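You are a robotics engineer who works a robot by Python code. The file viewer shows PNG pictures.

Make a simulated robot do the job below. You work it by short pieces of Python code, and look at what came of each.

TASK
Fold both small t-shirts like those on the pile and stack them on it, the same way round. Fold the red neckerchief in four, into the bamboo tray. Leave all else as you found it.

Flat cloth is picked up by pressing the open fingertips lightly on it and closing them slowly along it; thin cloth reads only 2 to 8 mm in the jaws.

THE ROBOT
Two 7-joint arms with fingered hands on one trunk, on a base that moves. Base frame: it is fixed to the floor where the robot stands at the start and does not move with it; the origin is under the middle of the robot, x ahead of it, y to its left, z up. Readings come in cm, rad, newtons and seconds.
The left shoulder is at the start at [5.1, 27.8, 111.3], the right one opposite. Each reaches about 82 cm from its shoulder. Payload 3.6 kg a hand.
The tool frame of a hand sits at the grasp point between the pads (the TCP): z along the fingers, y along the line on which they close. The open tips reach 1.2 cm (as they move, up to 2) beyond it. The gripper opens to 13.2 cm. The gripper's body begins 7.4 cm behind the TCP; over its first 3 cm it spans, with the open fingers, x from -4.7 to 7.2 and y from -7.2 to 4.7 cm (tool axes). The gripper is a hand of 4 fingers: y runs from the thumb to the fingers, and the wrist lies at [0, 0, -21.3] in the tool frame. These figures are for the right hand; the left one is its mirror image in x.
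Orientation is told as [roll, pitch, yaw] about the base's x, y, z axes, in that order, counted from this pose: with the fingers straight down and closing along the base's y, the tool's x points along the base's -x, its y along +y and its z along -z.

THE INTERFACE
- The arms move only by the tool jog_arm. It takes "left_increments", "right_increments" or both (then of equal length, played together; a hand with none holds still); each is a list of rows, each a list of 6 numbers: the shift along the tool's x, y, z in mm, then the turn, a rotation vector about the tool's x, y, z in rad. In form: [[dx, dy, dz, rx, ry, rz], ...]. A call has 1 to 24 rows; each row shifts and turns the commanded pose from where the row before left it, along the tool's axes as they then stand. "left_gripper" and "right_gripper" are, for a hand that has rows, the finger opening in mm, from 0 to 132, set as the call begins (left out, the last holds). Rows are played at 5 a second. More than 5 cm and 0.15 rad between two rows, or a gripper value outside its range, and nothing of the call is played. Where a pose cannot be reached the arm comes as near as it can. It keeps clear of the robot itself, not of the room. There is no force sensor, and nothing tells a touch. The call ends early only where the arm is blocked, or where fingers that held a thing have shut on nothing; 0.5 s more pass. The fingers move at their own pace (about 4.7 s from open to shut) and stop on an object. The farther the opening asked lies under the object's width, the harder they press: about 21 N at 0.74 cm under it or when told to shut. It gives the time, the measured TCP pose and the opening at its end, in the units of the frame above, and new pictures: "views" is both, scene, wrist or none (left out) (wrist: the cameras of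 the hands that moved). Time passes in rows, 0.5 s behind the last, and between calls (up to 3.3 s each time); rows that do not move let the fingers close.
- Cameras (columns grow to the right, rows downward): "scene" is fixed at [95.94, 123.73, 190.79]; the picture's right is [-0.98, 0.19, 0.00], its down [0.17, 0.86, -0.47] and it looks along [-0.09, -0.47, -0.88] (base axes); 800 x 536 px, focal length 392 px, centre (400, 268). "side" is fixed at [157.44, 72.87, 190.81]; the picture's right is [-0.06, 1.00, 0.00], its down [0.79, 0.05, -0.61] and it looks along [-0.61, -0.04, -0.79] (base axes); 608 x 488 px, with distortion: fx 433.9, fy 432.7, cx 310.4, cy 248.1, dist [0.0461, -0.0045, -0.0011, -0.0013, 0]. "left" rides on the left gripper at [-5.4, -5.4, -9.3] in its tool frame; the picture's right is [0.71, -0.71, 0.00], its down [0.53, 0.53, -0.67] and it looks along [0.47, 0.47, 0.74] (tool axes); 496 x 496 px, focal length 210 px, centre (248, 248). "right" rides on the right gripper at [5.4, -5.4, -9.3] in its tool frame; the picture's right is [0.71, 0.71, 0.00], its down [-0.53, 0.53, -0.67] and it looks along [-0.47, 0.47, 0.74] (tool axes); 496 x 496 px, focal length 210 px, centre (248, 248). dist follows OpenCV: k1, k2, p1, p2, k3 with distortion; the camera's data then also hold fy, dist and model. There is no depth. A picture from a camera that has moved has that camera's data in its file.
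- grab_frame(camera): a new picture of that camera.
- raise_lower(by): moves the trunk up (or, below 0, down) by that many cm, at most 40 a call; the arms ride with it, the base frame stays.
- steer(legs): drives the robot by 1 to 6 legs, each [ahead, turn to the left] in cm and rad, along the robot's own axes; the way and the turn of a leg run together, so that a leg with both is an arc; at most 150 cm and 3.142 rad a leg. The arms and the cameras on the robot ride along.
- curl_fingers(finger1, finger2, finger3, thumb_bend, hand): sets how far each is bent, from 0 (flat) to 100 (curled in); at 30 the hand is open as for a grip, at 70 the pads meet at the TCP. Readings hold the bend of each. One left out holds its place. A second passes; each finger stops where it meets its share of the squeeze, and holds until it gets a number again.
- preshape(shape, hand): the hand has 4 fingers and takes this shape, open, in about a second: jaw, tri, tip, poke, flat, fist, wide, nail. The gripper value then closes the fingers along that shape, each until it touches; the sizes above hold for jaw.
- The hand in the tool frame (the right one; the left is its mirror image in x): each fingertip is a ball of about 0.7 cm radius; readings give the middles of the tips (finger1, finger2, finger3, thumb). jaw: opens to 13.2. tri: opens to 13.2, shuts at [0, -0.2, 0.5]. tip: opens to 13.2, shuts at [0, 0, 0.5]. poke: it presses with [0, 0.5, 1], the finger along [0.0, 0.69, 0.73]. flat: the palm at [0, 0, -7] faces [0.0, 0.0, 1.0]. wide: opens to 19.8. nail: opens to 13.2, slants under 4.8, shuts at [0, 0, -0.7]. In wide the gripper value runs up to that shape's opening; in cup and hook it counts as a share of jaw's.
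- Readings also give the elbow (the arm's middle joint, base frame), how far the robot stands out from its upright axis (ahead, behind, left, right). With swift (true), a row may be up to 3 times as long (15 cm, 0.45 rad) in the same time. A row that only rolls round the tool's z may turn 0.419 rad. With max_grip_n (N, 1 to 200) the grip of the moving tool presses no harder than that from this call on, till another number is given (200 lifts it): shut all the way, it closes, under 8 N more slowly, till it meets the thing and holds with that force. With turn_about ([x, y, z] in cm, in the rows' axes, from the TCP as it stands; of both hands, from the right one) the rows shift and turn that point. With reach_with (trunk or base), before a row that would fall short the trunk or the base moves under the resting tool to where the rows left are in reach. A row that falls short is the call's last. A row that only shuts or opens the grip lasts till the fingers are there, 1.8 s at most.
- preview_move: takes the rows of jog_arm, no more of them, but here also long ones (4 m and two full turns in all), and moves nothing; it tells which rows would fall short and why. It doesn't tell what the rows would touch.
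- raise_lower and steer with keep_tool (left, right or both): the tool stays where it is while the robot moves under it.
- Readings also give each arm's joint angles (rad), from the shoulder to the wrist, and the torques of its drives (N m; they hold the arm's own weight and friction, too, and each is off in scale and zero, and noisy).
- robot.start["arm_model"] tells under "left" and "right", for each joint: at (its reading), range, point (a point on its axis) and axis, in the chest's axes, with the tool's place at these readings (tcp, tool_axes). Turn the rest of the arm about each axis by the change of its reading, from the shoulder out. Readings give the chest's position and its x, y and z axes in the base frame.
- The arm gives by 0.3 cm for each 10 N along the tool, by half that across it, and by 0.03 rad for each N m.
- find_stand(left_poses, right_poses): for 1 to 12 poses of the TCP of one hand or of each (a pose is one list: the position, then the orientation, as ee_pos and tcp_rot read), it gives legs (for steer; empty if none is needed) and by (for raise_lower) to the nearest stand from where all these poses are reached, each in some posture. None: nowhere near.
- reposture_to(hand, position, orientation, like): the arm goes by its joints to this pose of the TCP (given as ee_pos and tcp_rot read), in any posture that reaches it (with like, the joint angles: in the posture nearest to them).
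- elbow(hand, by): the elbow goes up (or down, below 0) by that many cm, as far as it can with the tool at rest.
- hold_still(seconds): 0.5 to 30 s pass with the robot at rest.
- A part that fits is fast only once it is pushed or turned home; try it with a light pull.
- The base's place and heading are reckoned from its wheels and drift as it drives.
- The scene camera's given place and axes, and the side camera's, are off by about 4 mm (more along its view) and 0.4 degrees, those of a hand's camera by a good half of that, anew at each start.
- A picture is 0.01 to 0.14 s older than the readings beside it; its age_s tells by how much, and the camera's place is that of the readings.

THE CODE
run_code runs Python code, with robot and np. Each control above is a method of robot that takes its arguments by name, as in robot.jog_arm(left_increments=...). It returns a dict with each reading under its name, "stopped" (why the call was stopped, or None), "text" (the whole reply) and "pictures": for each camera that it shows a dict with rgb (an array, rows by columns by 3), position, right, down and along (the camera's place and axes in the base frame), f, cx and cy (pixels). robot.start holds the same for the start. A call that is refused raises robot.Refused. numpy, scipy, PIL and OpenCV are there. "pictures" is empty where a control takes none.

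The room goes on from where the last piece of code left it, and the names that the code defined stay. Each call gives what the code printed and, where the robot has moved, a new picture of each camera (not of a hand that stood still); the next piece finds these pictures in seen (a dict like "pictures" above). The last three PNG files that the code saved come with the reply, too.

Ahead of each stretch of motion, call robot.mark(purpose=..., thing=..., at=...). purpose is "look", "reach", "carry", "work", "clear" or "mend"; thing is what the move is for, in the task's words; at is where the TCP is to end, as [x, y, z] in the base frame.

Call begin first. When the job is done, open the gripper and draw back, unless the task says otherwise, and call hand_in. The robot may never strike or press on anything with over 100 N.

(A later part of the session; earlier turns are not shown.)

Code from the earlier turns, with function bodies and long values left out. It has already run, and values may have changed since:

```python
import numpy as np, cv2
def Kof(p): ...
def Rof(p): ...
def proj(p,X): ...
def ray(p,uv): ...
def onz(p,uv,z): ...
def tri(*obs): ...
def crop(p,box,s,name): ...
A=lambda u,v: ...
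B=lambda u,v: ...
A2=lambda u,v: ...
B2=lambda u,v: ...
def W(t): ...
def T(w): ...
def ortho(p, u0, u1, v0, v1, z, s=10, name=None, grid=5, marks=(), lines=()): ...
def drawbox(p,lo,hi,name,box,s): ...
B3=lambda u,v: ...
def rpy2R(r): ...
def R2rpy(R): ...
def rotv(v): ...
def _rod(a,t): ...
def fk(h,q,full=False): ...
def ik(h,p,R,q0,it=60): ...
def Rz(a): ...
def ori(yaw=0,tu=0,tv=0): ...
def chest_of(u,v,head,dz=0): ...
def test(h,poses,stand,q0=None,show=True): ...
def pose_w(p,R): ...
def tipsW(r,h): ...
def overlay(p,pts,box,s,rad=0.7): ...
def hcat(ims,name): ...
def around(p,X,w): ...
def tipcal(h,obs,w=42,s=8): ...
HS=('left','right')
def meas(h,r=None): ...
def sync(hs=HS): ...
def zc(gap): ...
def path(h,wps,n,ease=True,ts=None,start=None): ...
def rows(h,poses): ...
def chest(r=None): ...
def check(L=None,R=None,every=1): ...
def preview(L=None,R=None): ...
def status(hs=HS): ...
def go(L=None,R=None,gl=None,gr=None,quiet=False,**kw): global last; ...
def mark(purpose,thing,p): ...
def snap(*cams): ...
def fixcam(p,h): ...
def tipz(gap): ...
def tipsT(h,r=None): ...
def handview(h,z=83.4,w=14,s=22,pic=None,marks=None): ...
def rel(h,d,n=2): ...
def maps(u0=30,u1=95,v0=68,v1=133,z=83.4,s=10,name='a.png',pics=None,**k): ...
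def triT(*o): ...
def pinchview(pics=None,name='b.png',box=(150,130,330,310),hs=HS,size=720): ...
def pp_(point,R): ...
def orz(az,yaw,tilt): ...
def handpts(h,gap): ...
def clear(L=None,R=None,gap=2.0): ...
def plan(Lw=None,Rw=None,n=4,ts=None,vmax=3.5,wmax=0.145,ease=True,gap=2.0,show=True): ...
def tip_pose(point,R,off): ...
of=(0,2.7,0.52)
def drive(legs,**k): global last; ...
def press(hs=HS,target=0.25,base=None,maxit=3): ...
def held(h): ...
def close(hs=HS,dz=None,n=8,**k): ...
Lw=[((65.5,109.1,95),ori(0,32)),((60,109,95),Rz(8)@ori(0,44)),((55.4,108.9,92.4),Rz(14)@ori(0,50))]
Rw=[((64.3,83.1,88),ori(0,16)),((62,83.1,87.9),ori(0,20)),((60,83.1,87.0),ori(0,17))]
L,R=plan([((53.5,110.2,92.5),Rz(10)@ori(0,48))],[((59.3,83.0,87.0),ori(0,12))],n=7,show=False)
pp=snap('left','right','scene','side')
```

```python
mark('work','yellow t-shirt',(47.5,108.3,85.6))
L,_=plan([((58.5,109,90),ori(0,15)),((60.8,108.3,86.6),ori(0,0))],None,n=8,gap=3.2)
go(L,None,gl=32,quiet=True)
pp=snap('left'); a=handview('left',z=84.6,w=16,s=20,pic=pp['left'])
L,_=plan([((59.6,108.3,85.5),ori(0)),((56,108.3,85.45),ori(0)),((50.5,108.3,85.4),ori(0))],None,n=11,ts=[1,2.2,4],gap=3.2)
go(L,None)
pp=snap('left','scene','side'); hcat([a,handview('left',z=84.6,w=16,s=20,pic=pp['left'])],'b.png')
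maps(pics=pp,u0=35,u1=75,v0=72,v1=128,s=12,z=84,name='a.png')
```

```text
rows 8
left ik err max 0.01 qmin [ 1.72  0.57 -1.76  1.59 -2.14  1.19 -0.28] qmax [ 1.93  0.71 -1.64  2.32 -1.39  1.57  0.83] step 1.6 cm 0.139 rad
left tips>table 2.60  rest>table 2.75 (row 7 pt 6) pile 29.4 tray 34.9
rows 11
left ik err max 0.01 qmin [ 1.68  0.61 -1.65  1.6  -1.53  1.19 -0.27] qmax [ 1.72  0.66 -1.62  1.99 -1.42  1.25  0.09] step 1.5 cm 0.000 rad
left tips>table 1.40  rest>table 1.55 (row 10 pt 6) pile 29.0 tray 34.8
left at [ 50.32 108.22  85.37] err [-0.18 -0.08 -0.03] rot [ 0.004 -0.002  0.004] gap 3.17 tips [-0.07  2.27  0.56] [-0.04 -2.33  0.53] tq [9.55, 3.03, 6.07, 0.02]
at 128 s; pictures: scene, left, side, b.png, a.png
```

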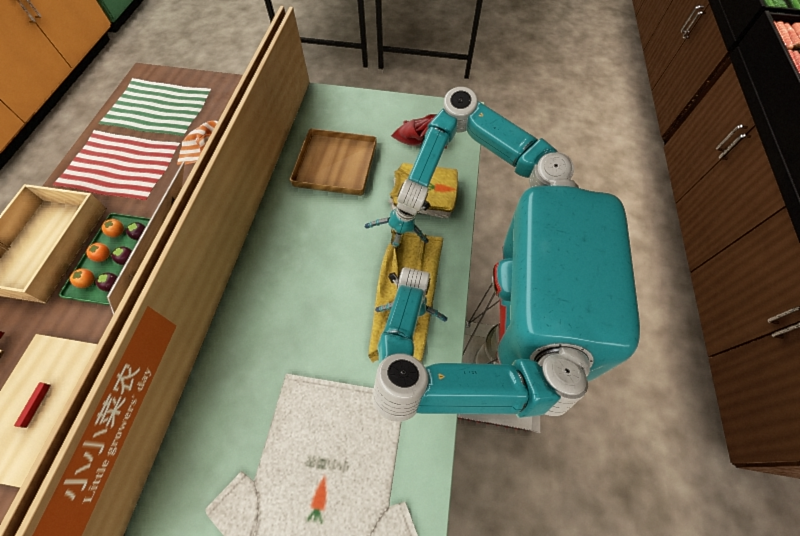

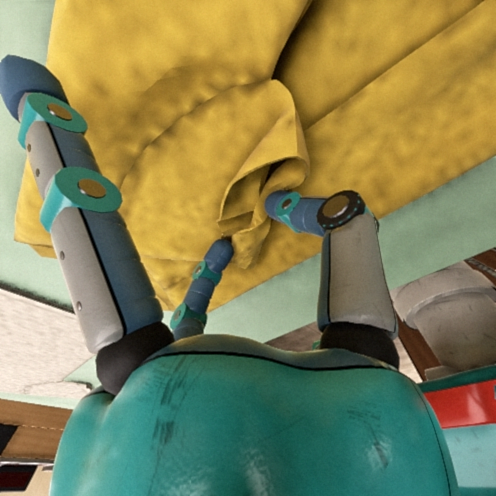

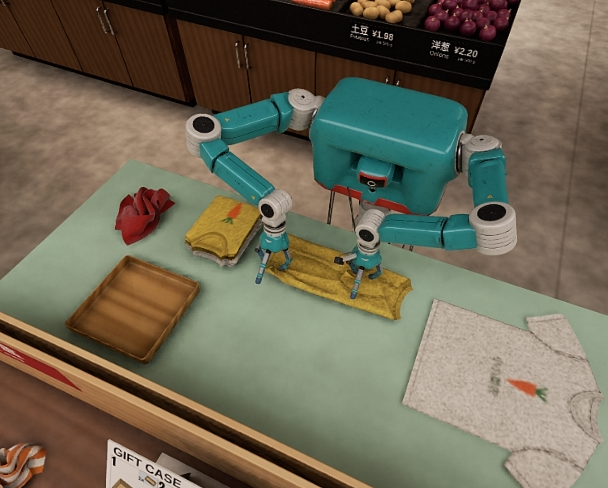

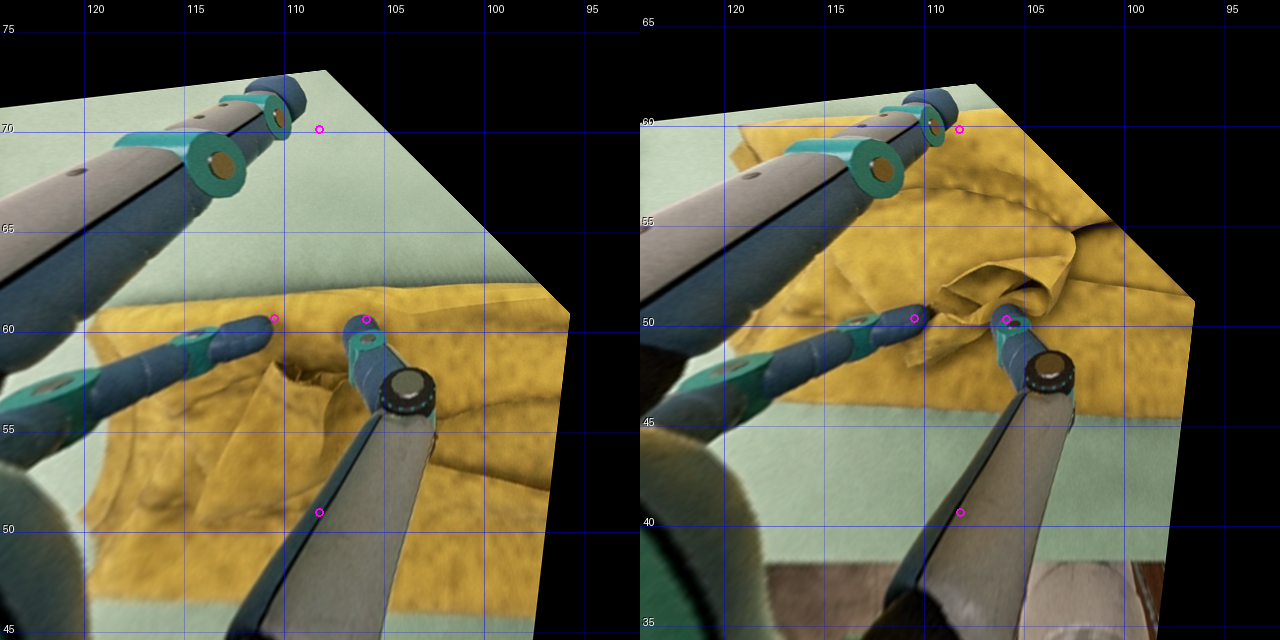

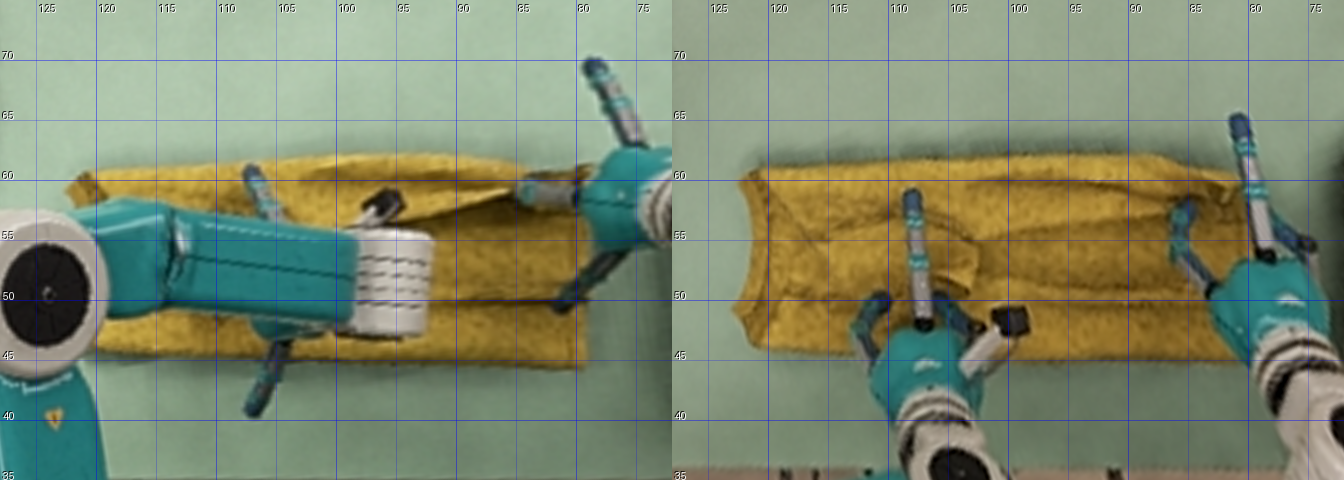

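```python
L,_=plan([((49,108.3,85.4),ori(0)),((46.2,108.5,85.3),ori(0)),((44.5,109,86.3),ori(0)),((45,114,91),ori(0))],None,n=16,ts=[2,4,5,8],gap=2,ease=False)
go(L,None,gl=17)
pp=snap('left','scene','side'); 
hcat([ortho(fixcam(pp['left'],'left'),38,68,95,126,84.4,20),ortho(pp['side'],38,68,95,126,84.2,20)],'b.png')
```

```text
rows 16
left ik err max 0.02 qmin [ 1.74  0.66 -1.69  2.   -1.58  1.15  0.1 ] qmax [ 1.83  0.9  -1.63  2.32 -1.45  1.2   0.31] step 1.6 cm 0.000 rad
left tips>table 1.30  rest>table 1.45 (row 7 pt 6) pile 29.0 tray 37.7
left at [ 44.83 113.95  91.  ] err [-0.17 -0.05 -0.  ] rot [ 0.002 -0.002  0.002] gap 1.76 tips [0.07 1.48 0.56] [-0.04 -1.58  0.48] tq [7.72, 1.95, 4.95, -0.46]
at 132 s; pictures: scene, left, side, b.png
```

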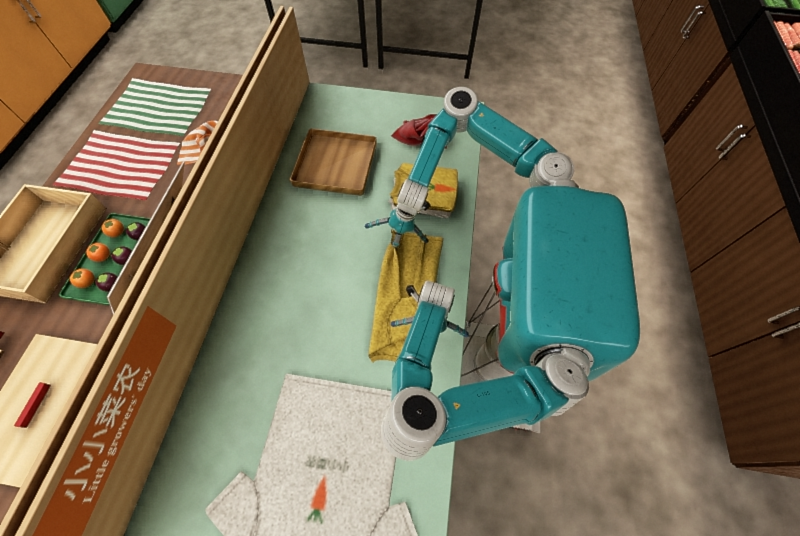

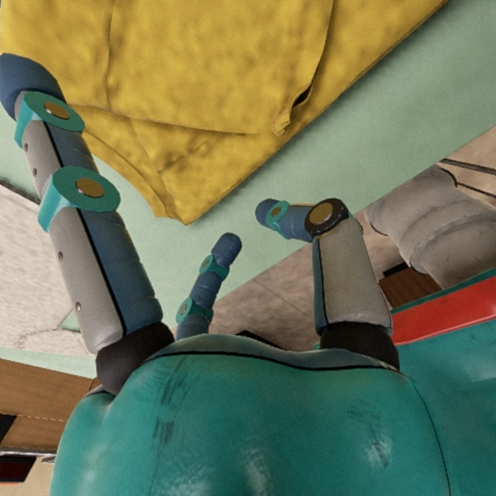

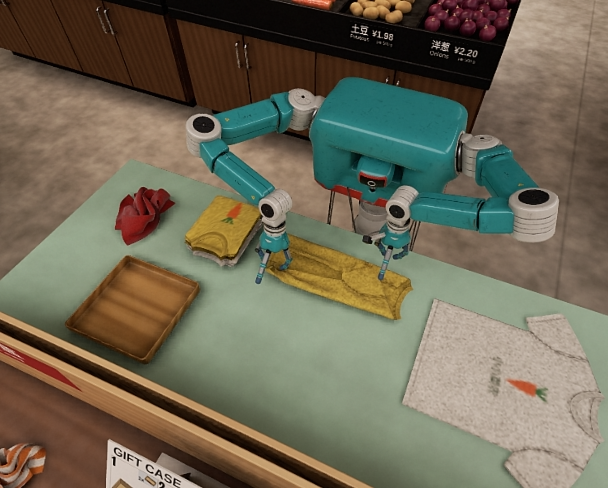

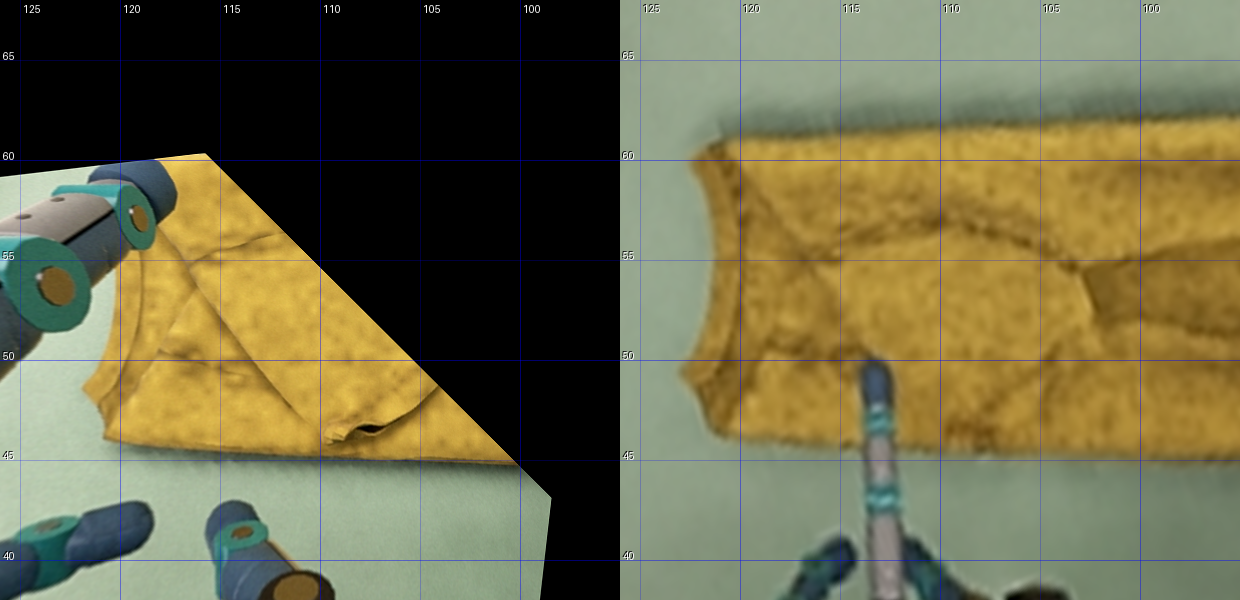

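```python
Rp=Rz(-20)@ori(0,0,-28); dz=np.array([0.12,0,-0.07])
mark('work','yellow t-shirt',(53,79,87))
_,R=plan(None,[((60,86,90),Rz(-8)@ori(0,3,-12)),tip_pose((59.8,93,86.8)+dz,Rp,of)],n=8,gap=4)
go(None,R,quiet=True)
_,R=plan(None,[tip_pose(p+dz,Rp,of) for p in np.array([(59.7,91,85.2),(59.8,87,85.05),(59.4,84.3,85.0)])],n=9,gap=4)
go(None,R)
pp=snap('right','scene','side')
crop(pp['right'],(170,110,370,330),4,'b.png')
maps(pics=pp,u0=38,u1=70,v0=72,v1=105,s=20,z=84,name='a.png')
```

```text
rows 8
right ik err max 0.00 qmin [ 1.57  0.37 -1.59  1.29  1.43 -1.78 -0.19] qmax [ 1.71  0.93 -1.5   1.95  1.75 -1.33 -0.01] step 1.4 cm 0.103 rad
right tips>table 3.03  rest>table 2.41 (row 0 pt 6) pile 5.8 tray 15.7
rows 9
right ik err max 0.02 qmin [ 1.63  0.38 -1.62  1.31  1.68 -1.79 -0.03] qmax [ 1.69  0.61 -1.58  1.53  1.73 -1.73 -0.01] step 1.3 cm 0.000 rad
right tips>table 1.23  rest>table 2.60 (row 8 pt 6) pile 6.5 tray 11.9
right at [58.64 82.16 86.69] err [-0.15 -0.13  0.03] rot [ 0.004  0.001 -0.   ] gap 4.21 tips [0.04 2.68 0.49] [ 0.   -2.71  0.48] tq [14.83, 3.09, 5.04, -1.59]
at 136 s; pictures: scene, right, side, b.png, a.png
```

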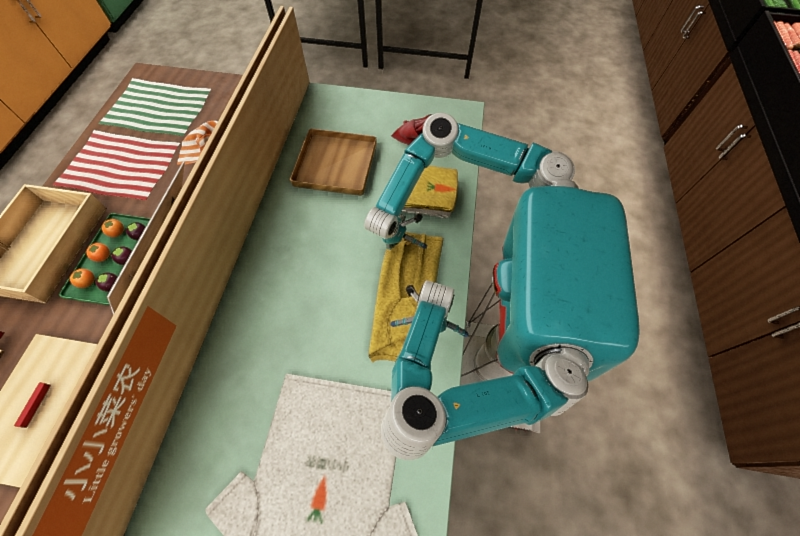

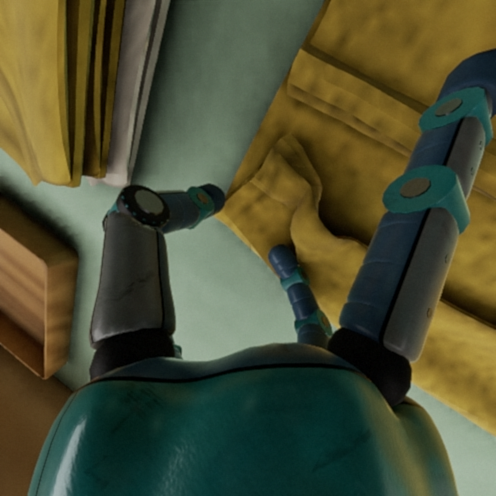

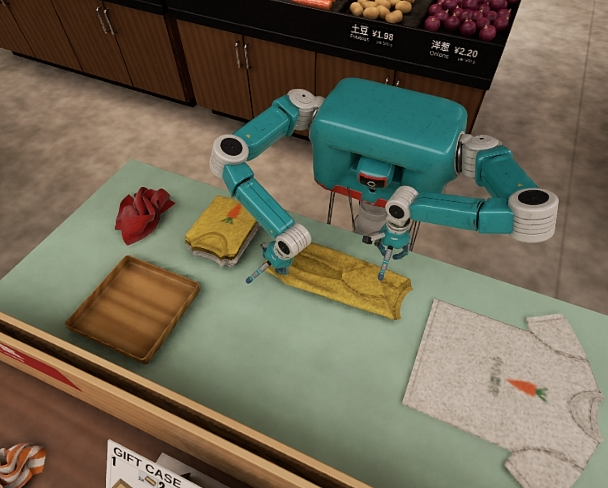

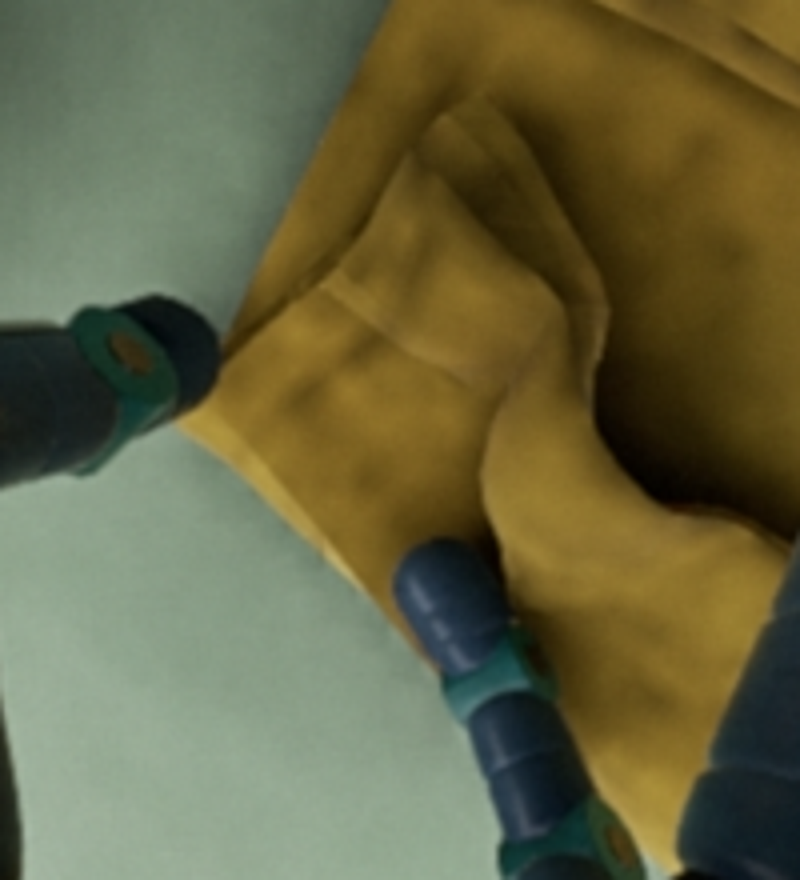

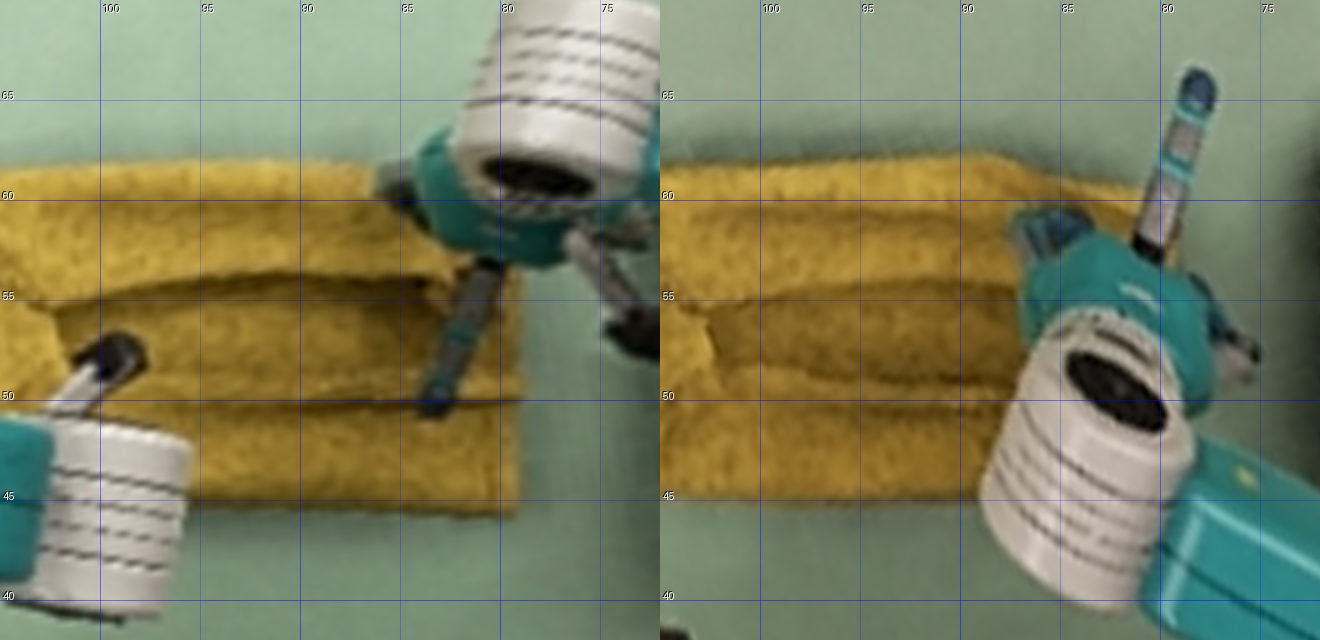

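```python
_,R=plan(None,[tip_pose(p+dz,Rp,of) for p in np.array([(58.9,82.3,84.85),(57,81,84.7),(53.5,80.7,84.65)])],n=9,gap=4,ease=False)
go(None,R,quiet=True)
mark('reach','yellow t-shirt',(46.2,82.6,84.3))
L,R=plan([((52,114,93),ori(15)),((60,112,93),ori(28))],[((51.5,82,90),Rz(0)@ori(0,0,-15)),((50,90,92),ori(28))],n=8,gap=4)
go(L,R,gl=42,gr=42,quiet=True)
drive([[0,np.radians(-14)]])
pp=snap('left','right','scene','side')
maps(pics=pp,u0=35,u1=75,v0=72,v1=128,s=12,z=83.9,name='a.png')
hcat([ortho(fixcam(pp[h],h),35,75,72,128,83.9,12) for h in HS],'b.png')
```

```text
rows 9
right ik err max 0.01 qmin [ 1.62  0.64 -1.65  1.55  1.67 -1.72 -0.03] qmax [ 1.64  0.78 -1.63  1.86  1.68 -1.69  0.13] step 1.0 cm 0.000 rad
right tips>table 0.88  rest>table 2.25 (row 8 pt 6) pile 2.6 tray 9.8
rows 9
left ik err max 0.02 qmin [ 1.81  0.78 -1.61  1.71 -1.43  1.23  0.17] qmax [ 1.83  0.92 -1.6   2.29 -1.3   1.31  0.17] step 2.1 cm 0.072 rad
right ik err max 0.00 qmin [ 1.63  0.81 -1.63  1.9   1.63 -1.67 -0.49] qmax [ 1.66  0.89 -1.39  2.11  1.68 -1.42  0.1 ] step 1.9 cm 0.134 rad
left tips>table 7.44  rest>table 7.59 (row 0 pt 6) pile 34.7 tray 41.5
right tips>table 1.76  rest>table 3.00 (row 0 pt 7) pile 3.5 tray 13.0
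hands apart 12.3 (np.int64(8), np.int64(4), np.int64(2))
base [ 13.  102.9] head -15.3 None chest z 109.57
left [ 61.19 101.58  93.02]
right [45.92 82.83 92.14]
at 142 s; pictures: scene, right, left, side, a.png, b.png
```

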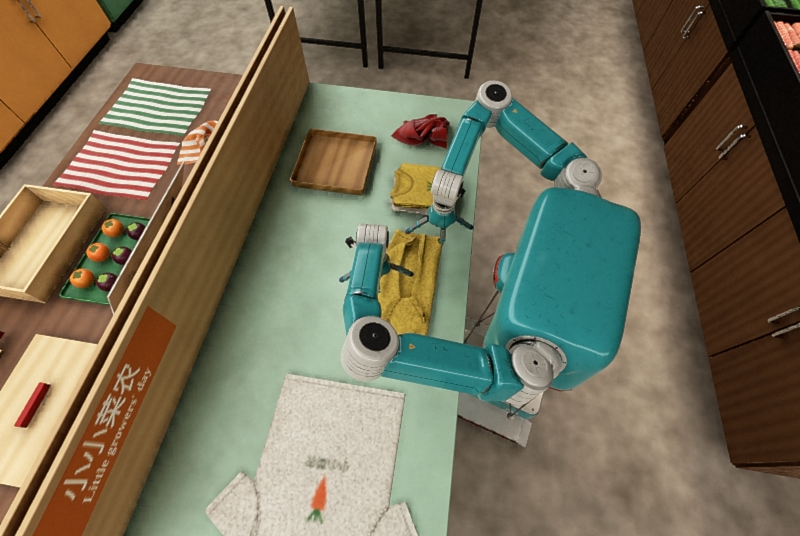

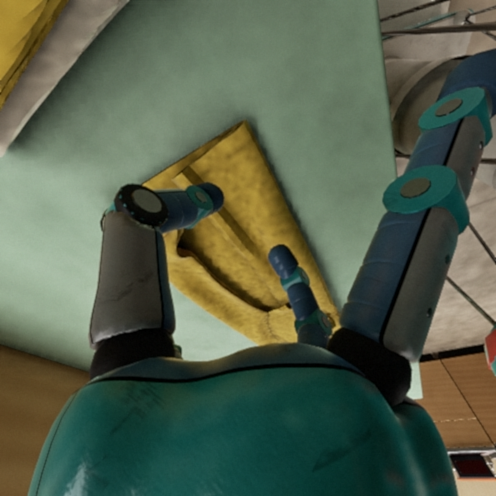

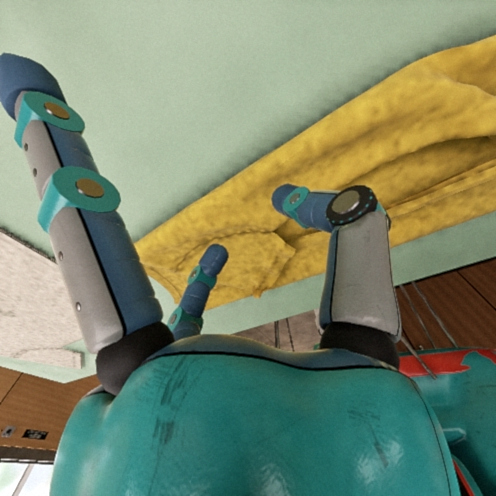

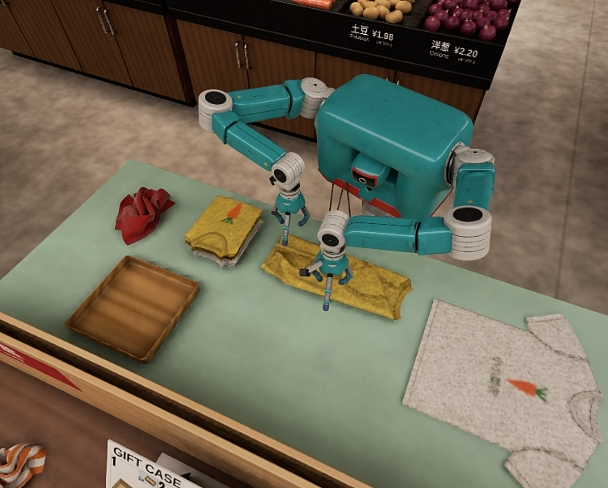

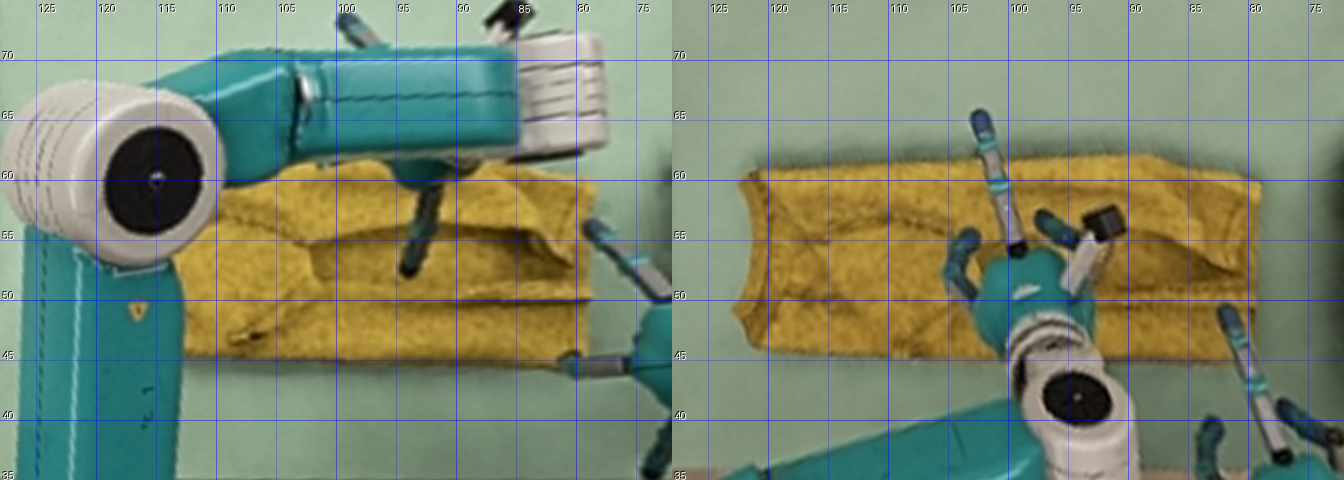

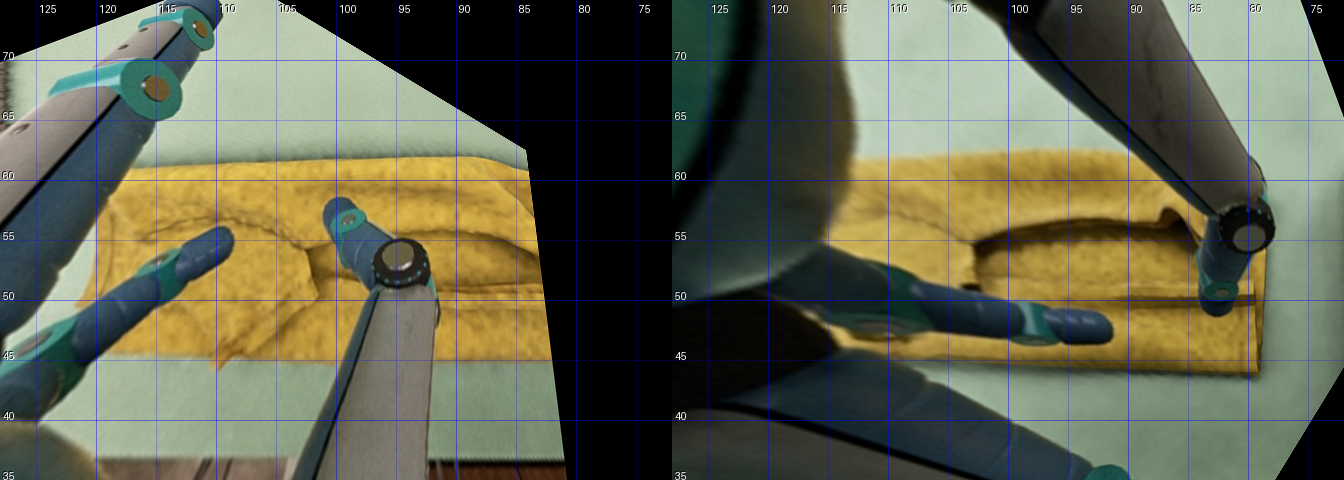

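```python
def handpts(h,gap):
    r=gap/2+0.65; k=3.6+0.3*gap/2; sx=1 if h=='right' else -1
    P_=[(0,r,.55,.65),(0,-r,.55,.65),(0,k,-2.6,1.0),(0,-k,-2.6,1.0),(9.6,0,-.9,.7),(-9.6,0,-.9,.7),(7.7,0,.35,.7),(-7.7,0,.35,.7),(6.5,0,-3.5,1),(-6.5,0,-3.5,1),(5.6*sx,-5.6,-9.6,1.8),(0,0,-10,4.7),(0,0,-15,4),(0,0,-21.3,5.5),(0,(r+k)/2,-1,.85),(0,-(r+k)/2,-1,.85),(8.1,0,-2.1,.9),(-8.1,0,-2.1,.9)]
    return np.array(P_)
OL,OR=Rz(16)@ori(0,-7),Rz(16)@ori(0,7)
L,R=plan([((60,88,91),OL),pp_((58.8,82.7,86),OL)],[((45.5,82.8,89.5),OR),pp_((46.1,82.9,86),OR)],n=10,ts=[6,10],gap=4.2)
```

```text
rows 10
left ik err max 0.00 qmin [ 1.74  0.09 -1.6   0.87 -1.28  1.31  0.03] qmax [ 1.81  0.72 -1.55  1.66 -1.18  1.37  0.17] step 2.7 cm 0.027 rad
right ik err max 0.02 qmin [ 1.55  0.83 -1.48  2.12  1.41 -1.41 -0.47] qmax [ 1.65  0.86 -1.4   2.22  1.67 -1.3  -0.41] step 0.8 cm 0.027 rad
left tips>table 2.55  rest>table 1.76 (row 9 pt 7) pile 5.2 tray 13.3
right tips>table 2.30  rest>table 1.51 (row 9 pt 6) pile 5.2 tray 24.0
hands apart -0.8 (np.int64(6), np.int64(16), np.int64(9))
at 142 s; pictures: none, as the robot has not moved
```

```python
OL,OR=Rz(-17)@ori(0,-7),Rz(-17)@ori(0,7)
L,R=plan([((60,89,91),OL),pp_((58.9,82.7,86),OL)],[((45.5,82.8,89.5),OR),pp_((46.2,82.8,86),OR)],n=10,ts=[6,10],gap=4.2)
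clear(L[-1:],R[-1:],4.2)
```

```text
rows 10
left ik err max 0.01 qmin [ 1.74  0.01 -1.6   0.73 -1.29  1.32 -0.59] qmax [ 1.81  0.73 -1.53  1.66 -1.22  1.46  0.11] step 2.5 cm 0.114 rad
right ik err max 0.01 qmin [ 1.59  0.79 -1.51  2.12  1.41 -1.41 -0.4 ] qmax [ 1.65  0.84 -1.4   2.21  1.67 -1.35  0.2 ] step 0.8 cm 0.113 rad
left tips>table 2.55  rest>table 1.76 (row 9 pt 7) pile 5.1 tray 12.2
right tips>table 2.30  rest>table 1.51 (row 9 pt 6) pile 5.4 tray 20.4
hands apart 1.6 (np.int64(8), np.int64(4), np.int64(2))
left tips>table 2.55  rest>table 1.76 (row 0 pt 7) pile 5.1 tray 12.2
right tips>table 2.30  rest>table 1.51 (row 0 pt 6) pile 5.4 tray 20.4
hands apart 1.6 (np.int64(0), np.int64(3), np.int64(5))
at 142 s; pictures: none, as the robot has not moved
```

```python
go(L,R)
pp=snap('left','right')
hcat([handview('left',z=83.8,w=10,s=30,pic=pp['left']),handview('right',z=84,w=10,s=30,pic=pp['right'])],'a.png')
```

```text
left at [58.98 82.73 86.59] err [0.01 0.05 0.04] rot [-0.002  0.     0.006] gap 4.25 tips [0.07 2.83 0.5 ] [ 0.02 -2.71  0.51] tq [11.44, 3.3, 4.61, -0.75]
right at [46.1  82.77 86.56] err [-0.04 -0.05  0.01] rot [0.    0.    0.003] gap 4.28 tips [0.04 2.68 0.49] [-0.01 -2.8   0.51] tq [12.89, 2.82, 5.14, -0.6]
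at 145 s; pictures: scene, right, left, side, a.png
```

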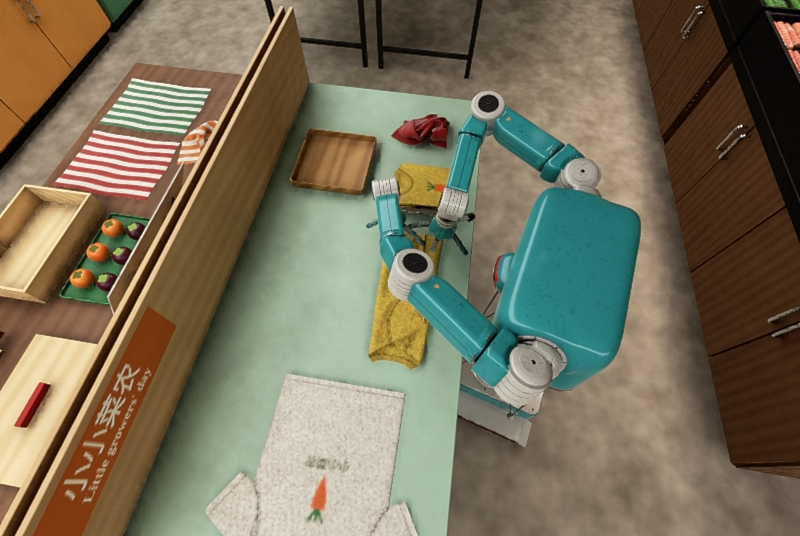

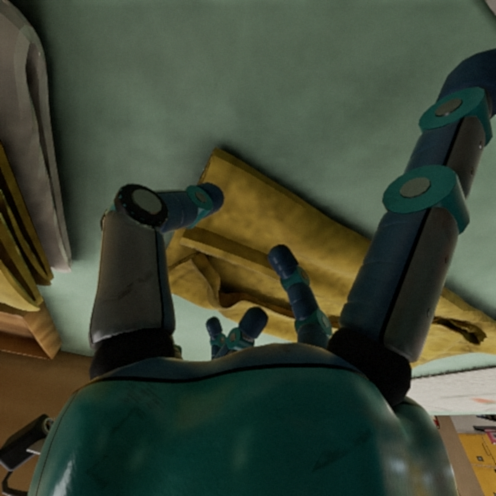

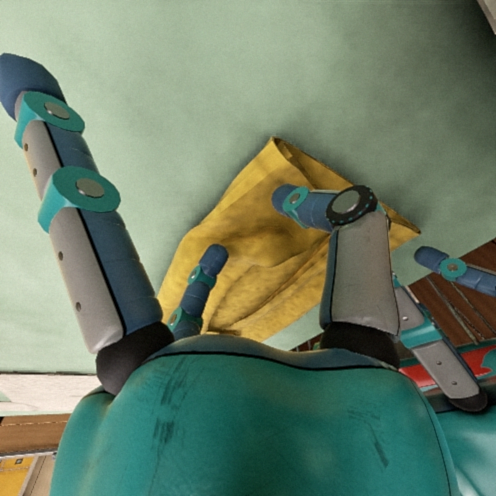

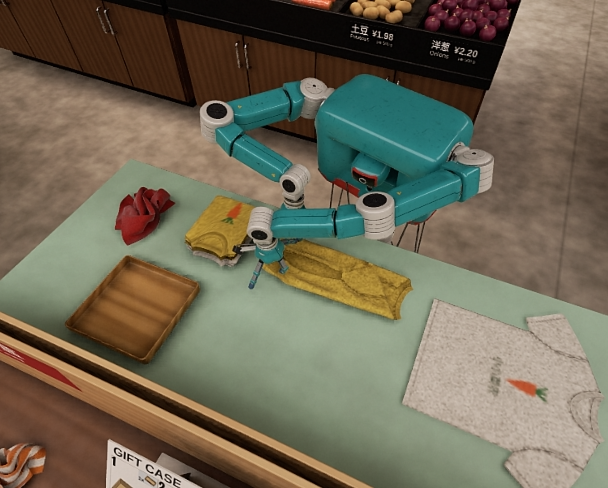

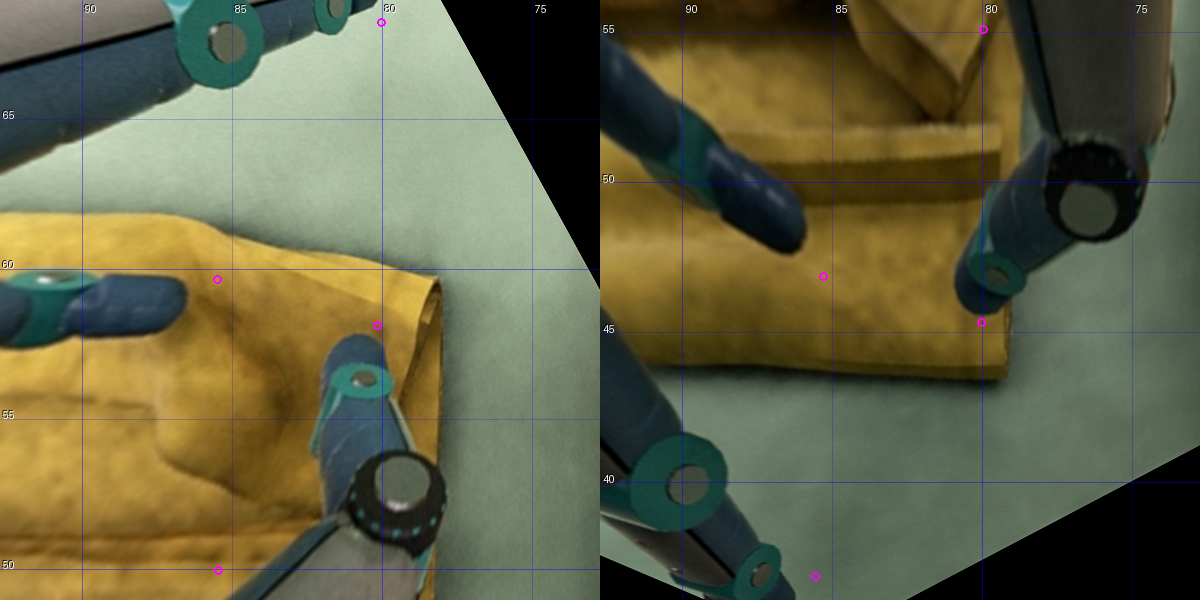

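```python
L,R=plan([pp_((58.8,82.35,83.35),OL)],[pp_((46.1,82.9,83.55),OR)],n=5,show=False)
go(L,R); press(); status()
close()
mark('work','yellow t-shirt',(58.8,115.5,88))
L,R=plan([pp_((58.9,83.6,88),OL)],[pp_((46.1,84.1,88.2),OR)],n=5,show=False)
go(L,R); print({h:held(h) for h in HS})
pp=snap('left','right','scene','side'); pinchview(pp,box=(130,90,370,330))
maps(pics=pp,u0=35,u1=75,v0=72,v1=128,s=12,z=83.9,name='a.png')
```

```text
left at [58.89 82.37 84.26] err [0.02 0.04 0.36] rot [-0.003 -0.002  0.008] gap 4.32 tips [-0.1   2.64  0.48] [ 0.02 -2.71  0.51] tq [8.92, 1.8, 2.78, 0.38]
right at [46.07 82.92 84.36] err [ 0.04 -0.    0.26] rot [-0.003 -0.003  0.003] gap 4.36 tips [0.04 2.68 0.49] [-0.01 -2.8   0.51] tq [10.81, 0.88, 3.25, -0.25]
give {'left': np.float64(0.34), 'right': np.float64(0.24)}
left at [58.89 82.37 84.26] err [0.02 0.04 0.36] rot [-0.003 -0.002  0.008] gap 4.32 tips [-0.1   2.64  0.48] [ 0.02 -2.71  0.51] tq [8.92, 1.8, 2.78, 0.38]
right at [46.07 82.92 84.36] err [ 0.04 -0.    0.26] rot [-0.003 -0.003  0.003] gap 4.36 tips [0.04 2.68 0.49] [-0.01 -2.8   0.51] tq [10.81, 0.88, 3.25, -0.25]
left at [58.81 82.33 84.31] err [-0.05  0.    0.44] rot [-0.004 -0.006  0.005] gap 0.65 tips [-0.02  0.98  0.38] [ 0.01 -0.56  0.38] tq [8.98, 2.75, 2.71, 0.11]
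right at [46.04 83.   84.45] err [0.01 0.08 0.38] rot [0.001 0.002 0.004] gap 0.29 tips [-0.06  0.9   0.53] [ 0.   -0.68  0.52] tq [10.46, 2.38, 3.04, -0.51]
tips apart {'left': (np.float64(1.54), np.float64(0.0)), 'right': (np.float64(1.58), np.float64(0.01))}
left at [58.97 83.64 88.67] err [0.01 0.06 0.12] rot [-0.002  0.     0.006] gap 0.43 tips [0.03 0.98 0.44] [ 0.   -0.72  0.49] tq [11.43, 3.26, 4.44, -1.0]
right at [46.06 84.02 88.76] err [ 0.03 -0.1   0.01] rot [0.    0.    0.004] gap 0.04 tips [-0.01  0.9   0.61] [ 0.02 -0.71  0.62] tq [12.54, 2.95, 5.0, -0.99]
{'left': (np.float64(1.7), np.float64(-0.05)), 'right': (np.float64(1.61), np.float64(-0.01))}
at 152 s; pictures: scene, right, left, side, b.png, a.png
```

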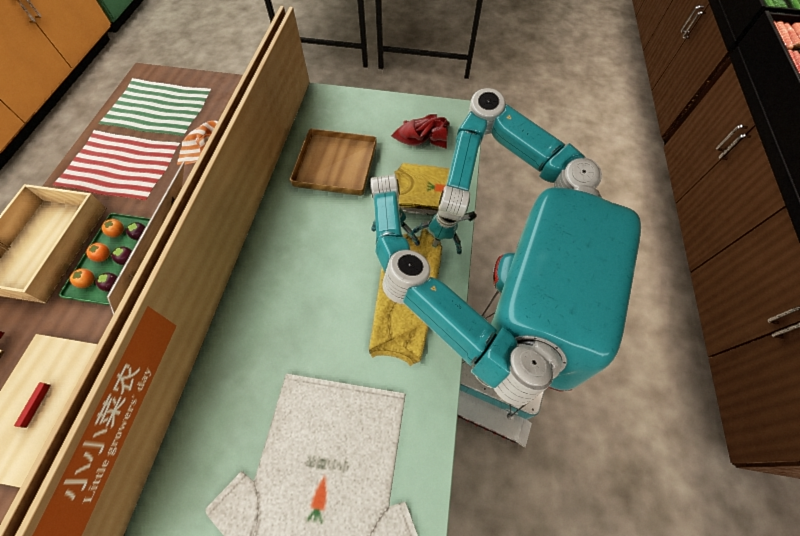

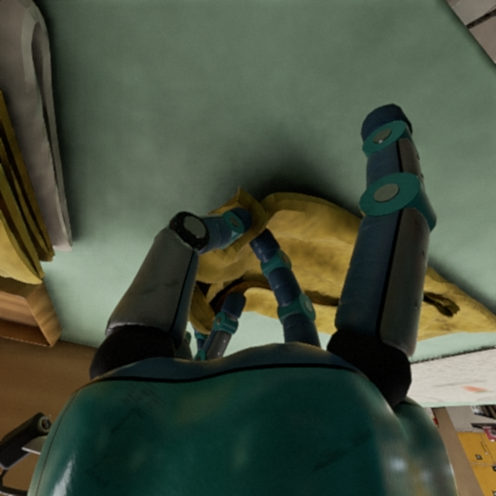

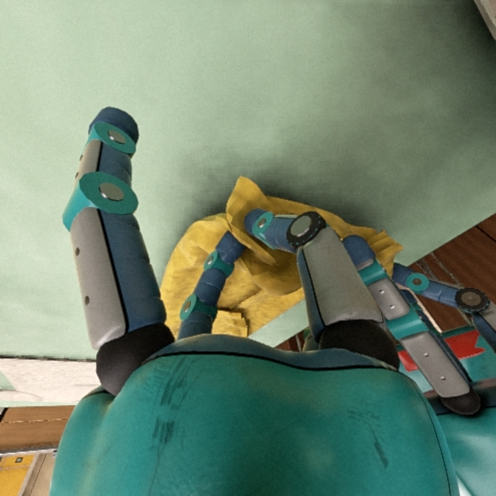

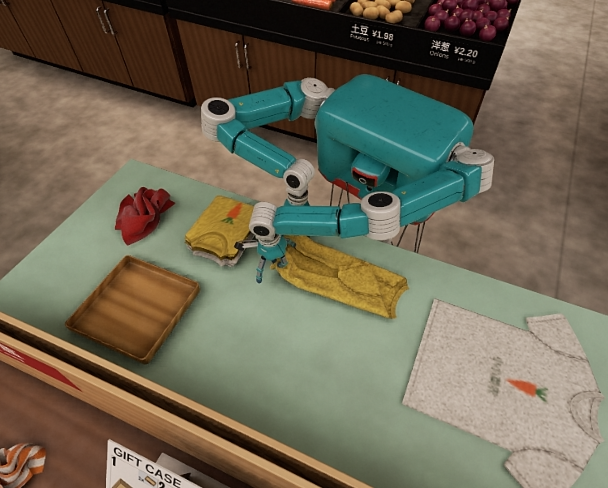

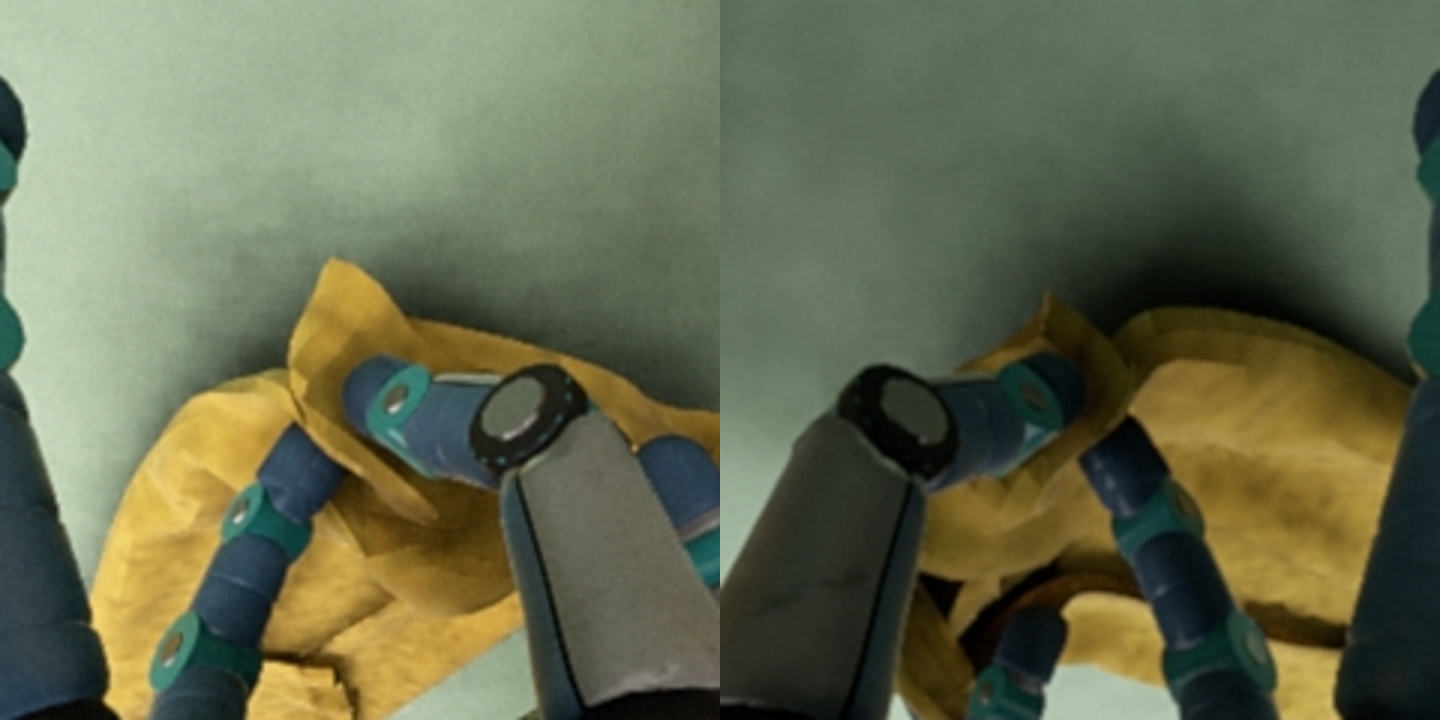

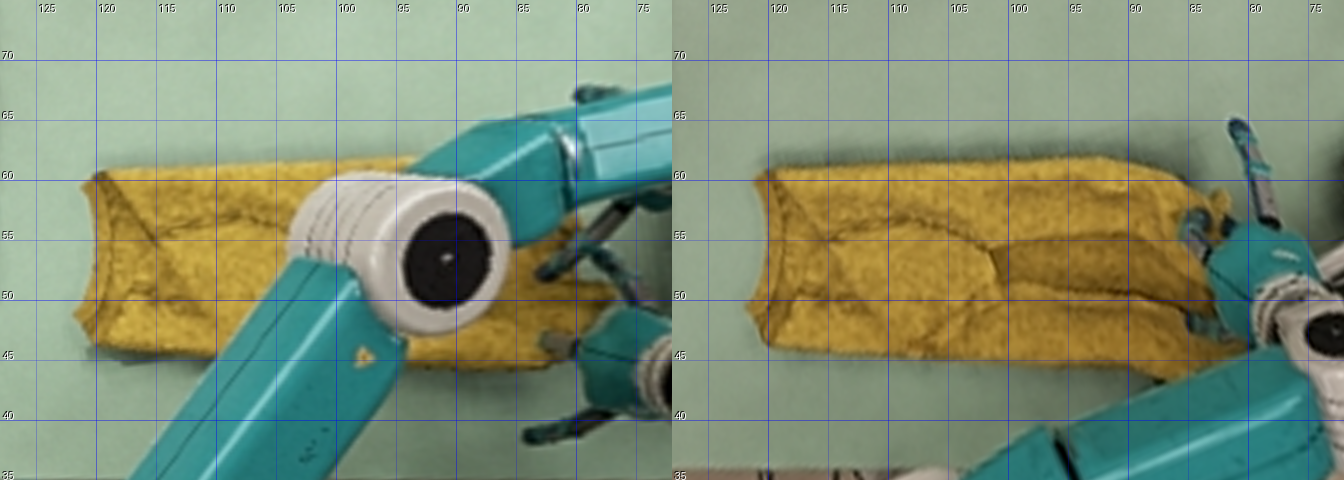

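```python
arc=[(88.5,92.3,.1),(95,95.3,.3),(102,95.8,.55),(108,93.3,.8),(111.8,89.3,.9)]
L,R=plan([pp_((58.9+d,v-0.5,z-0.2),OL) for v,z,d in arc],[pp_((46.1+d,v,z),OR) for v,z,d in arc],n=20,gap=0.4)
go(L,R); print({h:held(h) for h in HS})
pp=snap('left','right','scene','side'); pinchview(pp,box=(130,90,370,330))
maps(pics=pp,u0=35,u1=75,v0=88,v1=128,s=16,z=84.2,name='a.png')
```

```text
rows 20
left ik err max 0.01 qmin [ 1.63  0.11 -1.55  0.88 -1.33  1.37 -0.53] qmax [ 1.81  1.02 -1.48  1.89 -1.19  1.5  -0.39] step 2.0 cm 0.000 rad
right ik err max 0.02 qmin [ 1.64 -0.09 -1.45  1.4   1.49 -1.49  0.22] qmax [ 1.92  0.75 -1.33  2.17  1.69 -1.39  0.35] step 2.0 cm 0.000 rad
left tips>table 5.28  rest>table 4.49 (row 0 pt 7) pile 7.7 tray 13.8
right tips>table 5.23  rest>table 4.44 (row 0 pt 6) pile 8.4 tray 22.0
hands apart 1.3 (np.int64(0), np.int64(8), np.int64(9))
left at [ 59.71 108.02  93.4 ] err [-0.16 -3.26  3.75] rot [-0.001  0.004 -0.001] gap 0.43 tips [0.03 0.98 0.44] [ 0.   -0.72  0.49] tq [9.66, 1.8, 6.53, -0.63]
right at [ 46.83 107.55  94.15] err [-0.1  -4.27  4.3 ] rot [ 0.002 -0.     0.005] gap 0.04 tips [-0.01  0.9   0.61] [ 0.02 -0.71  0.62] tq [11.12, 5.47, 5.8, -1.14]
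{'left': (np.float64(1.7), np.float64(-0.05)), 'right': (np.float64(1.61), np.float64(-0.01))}
at 156 s; pictures: scene, right, left, side, b.png, a.png
```

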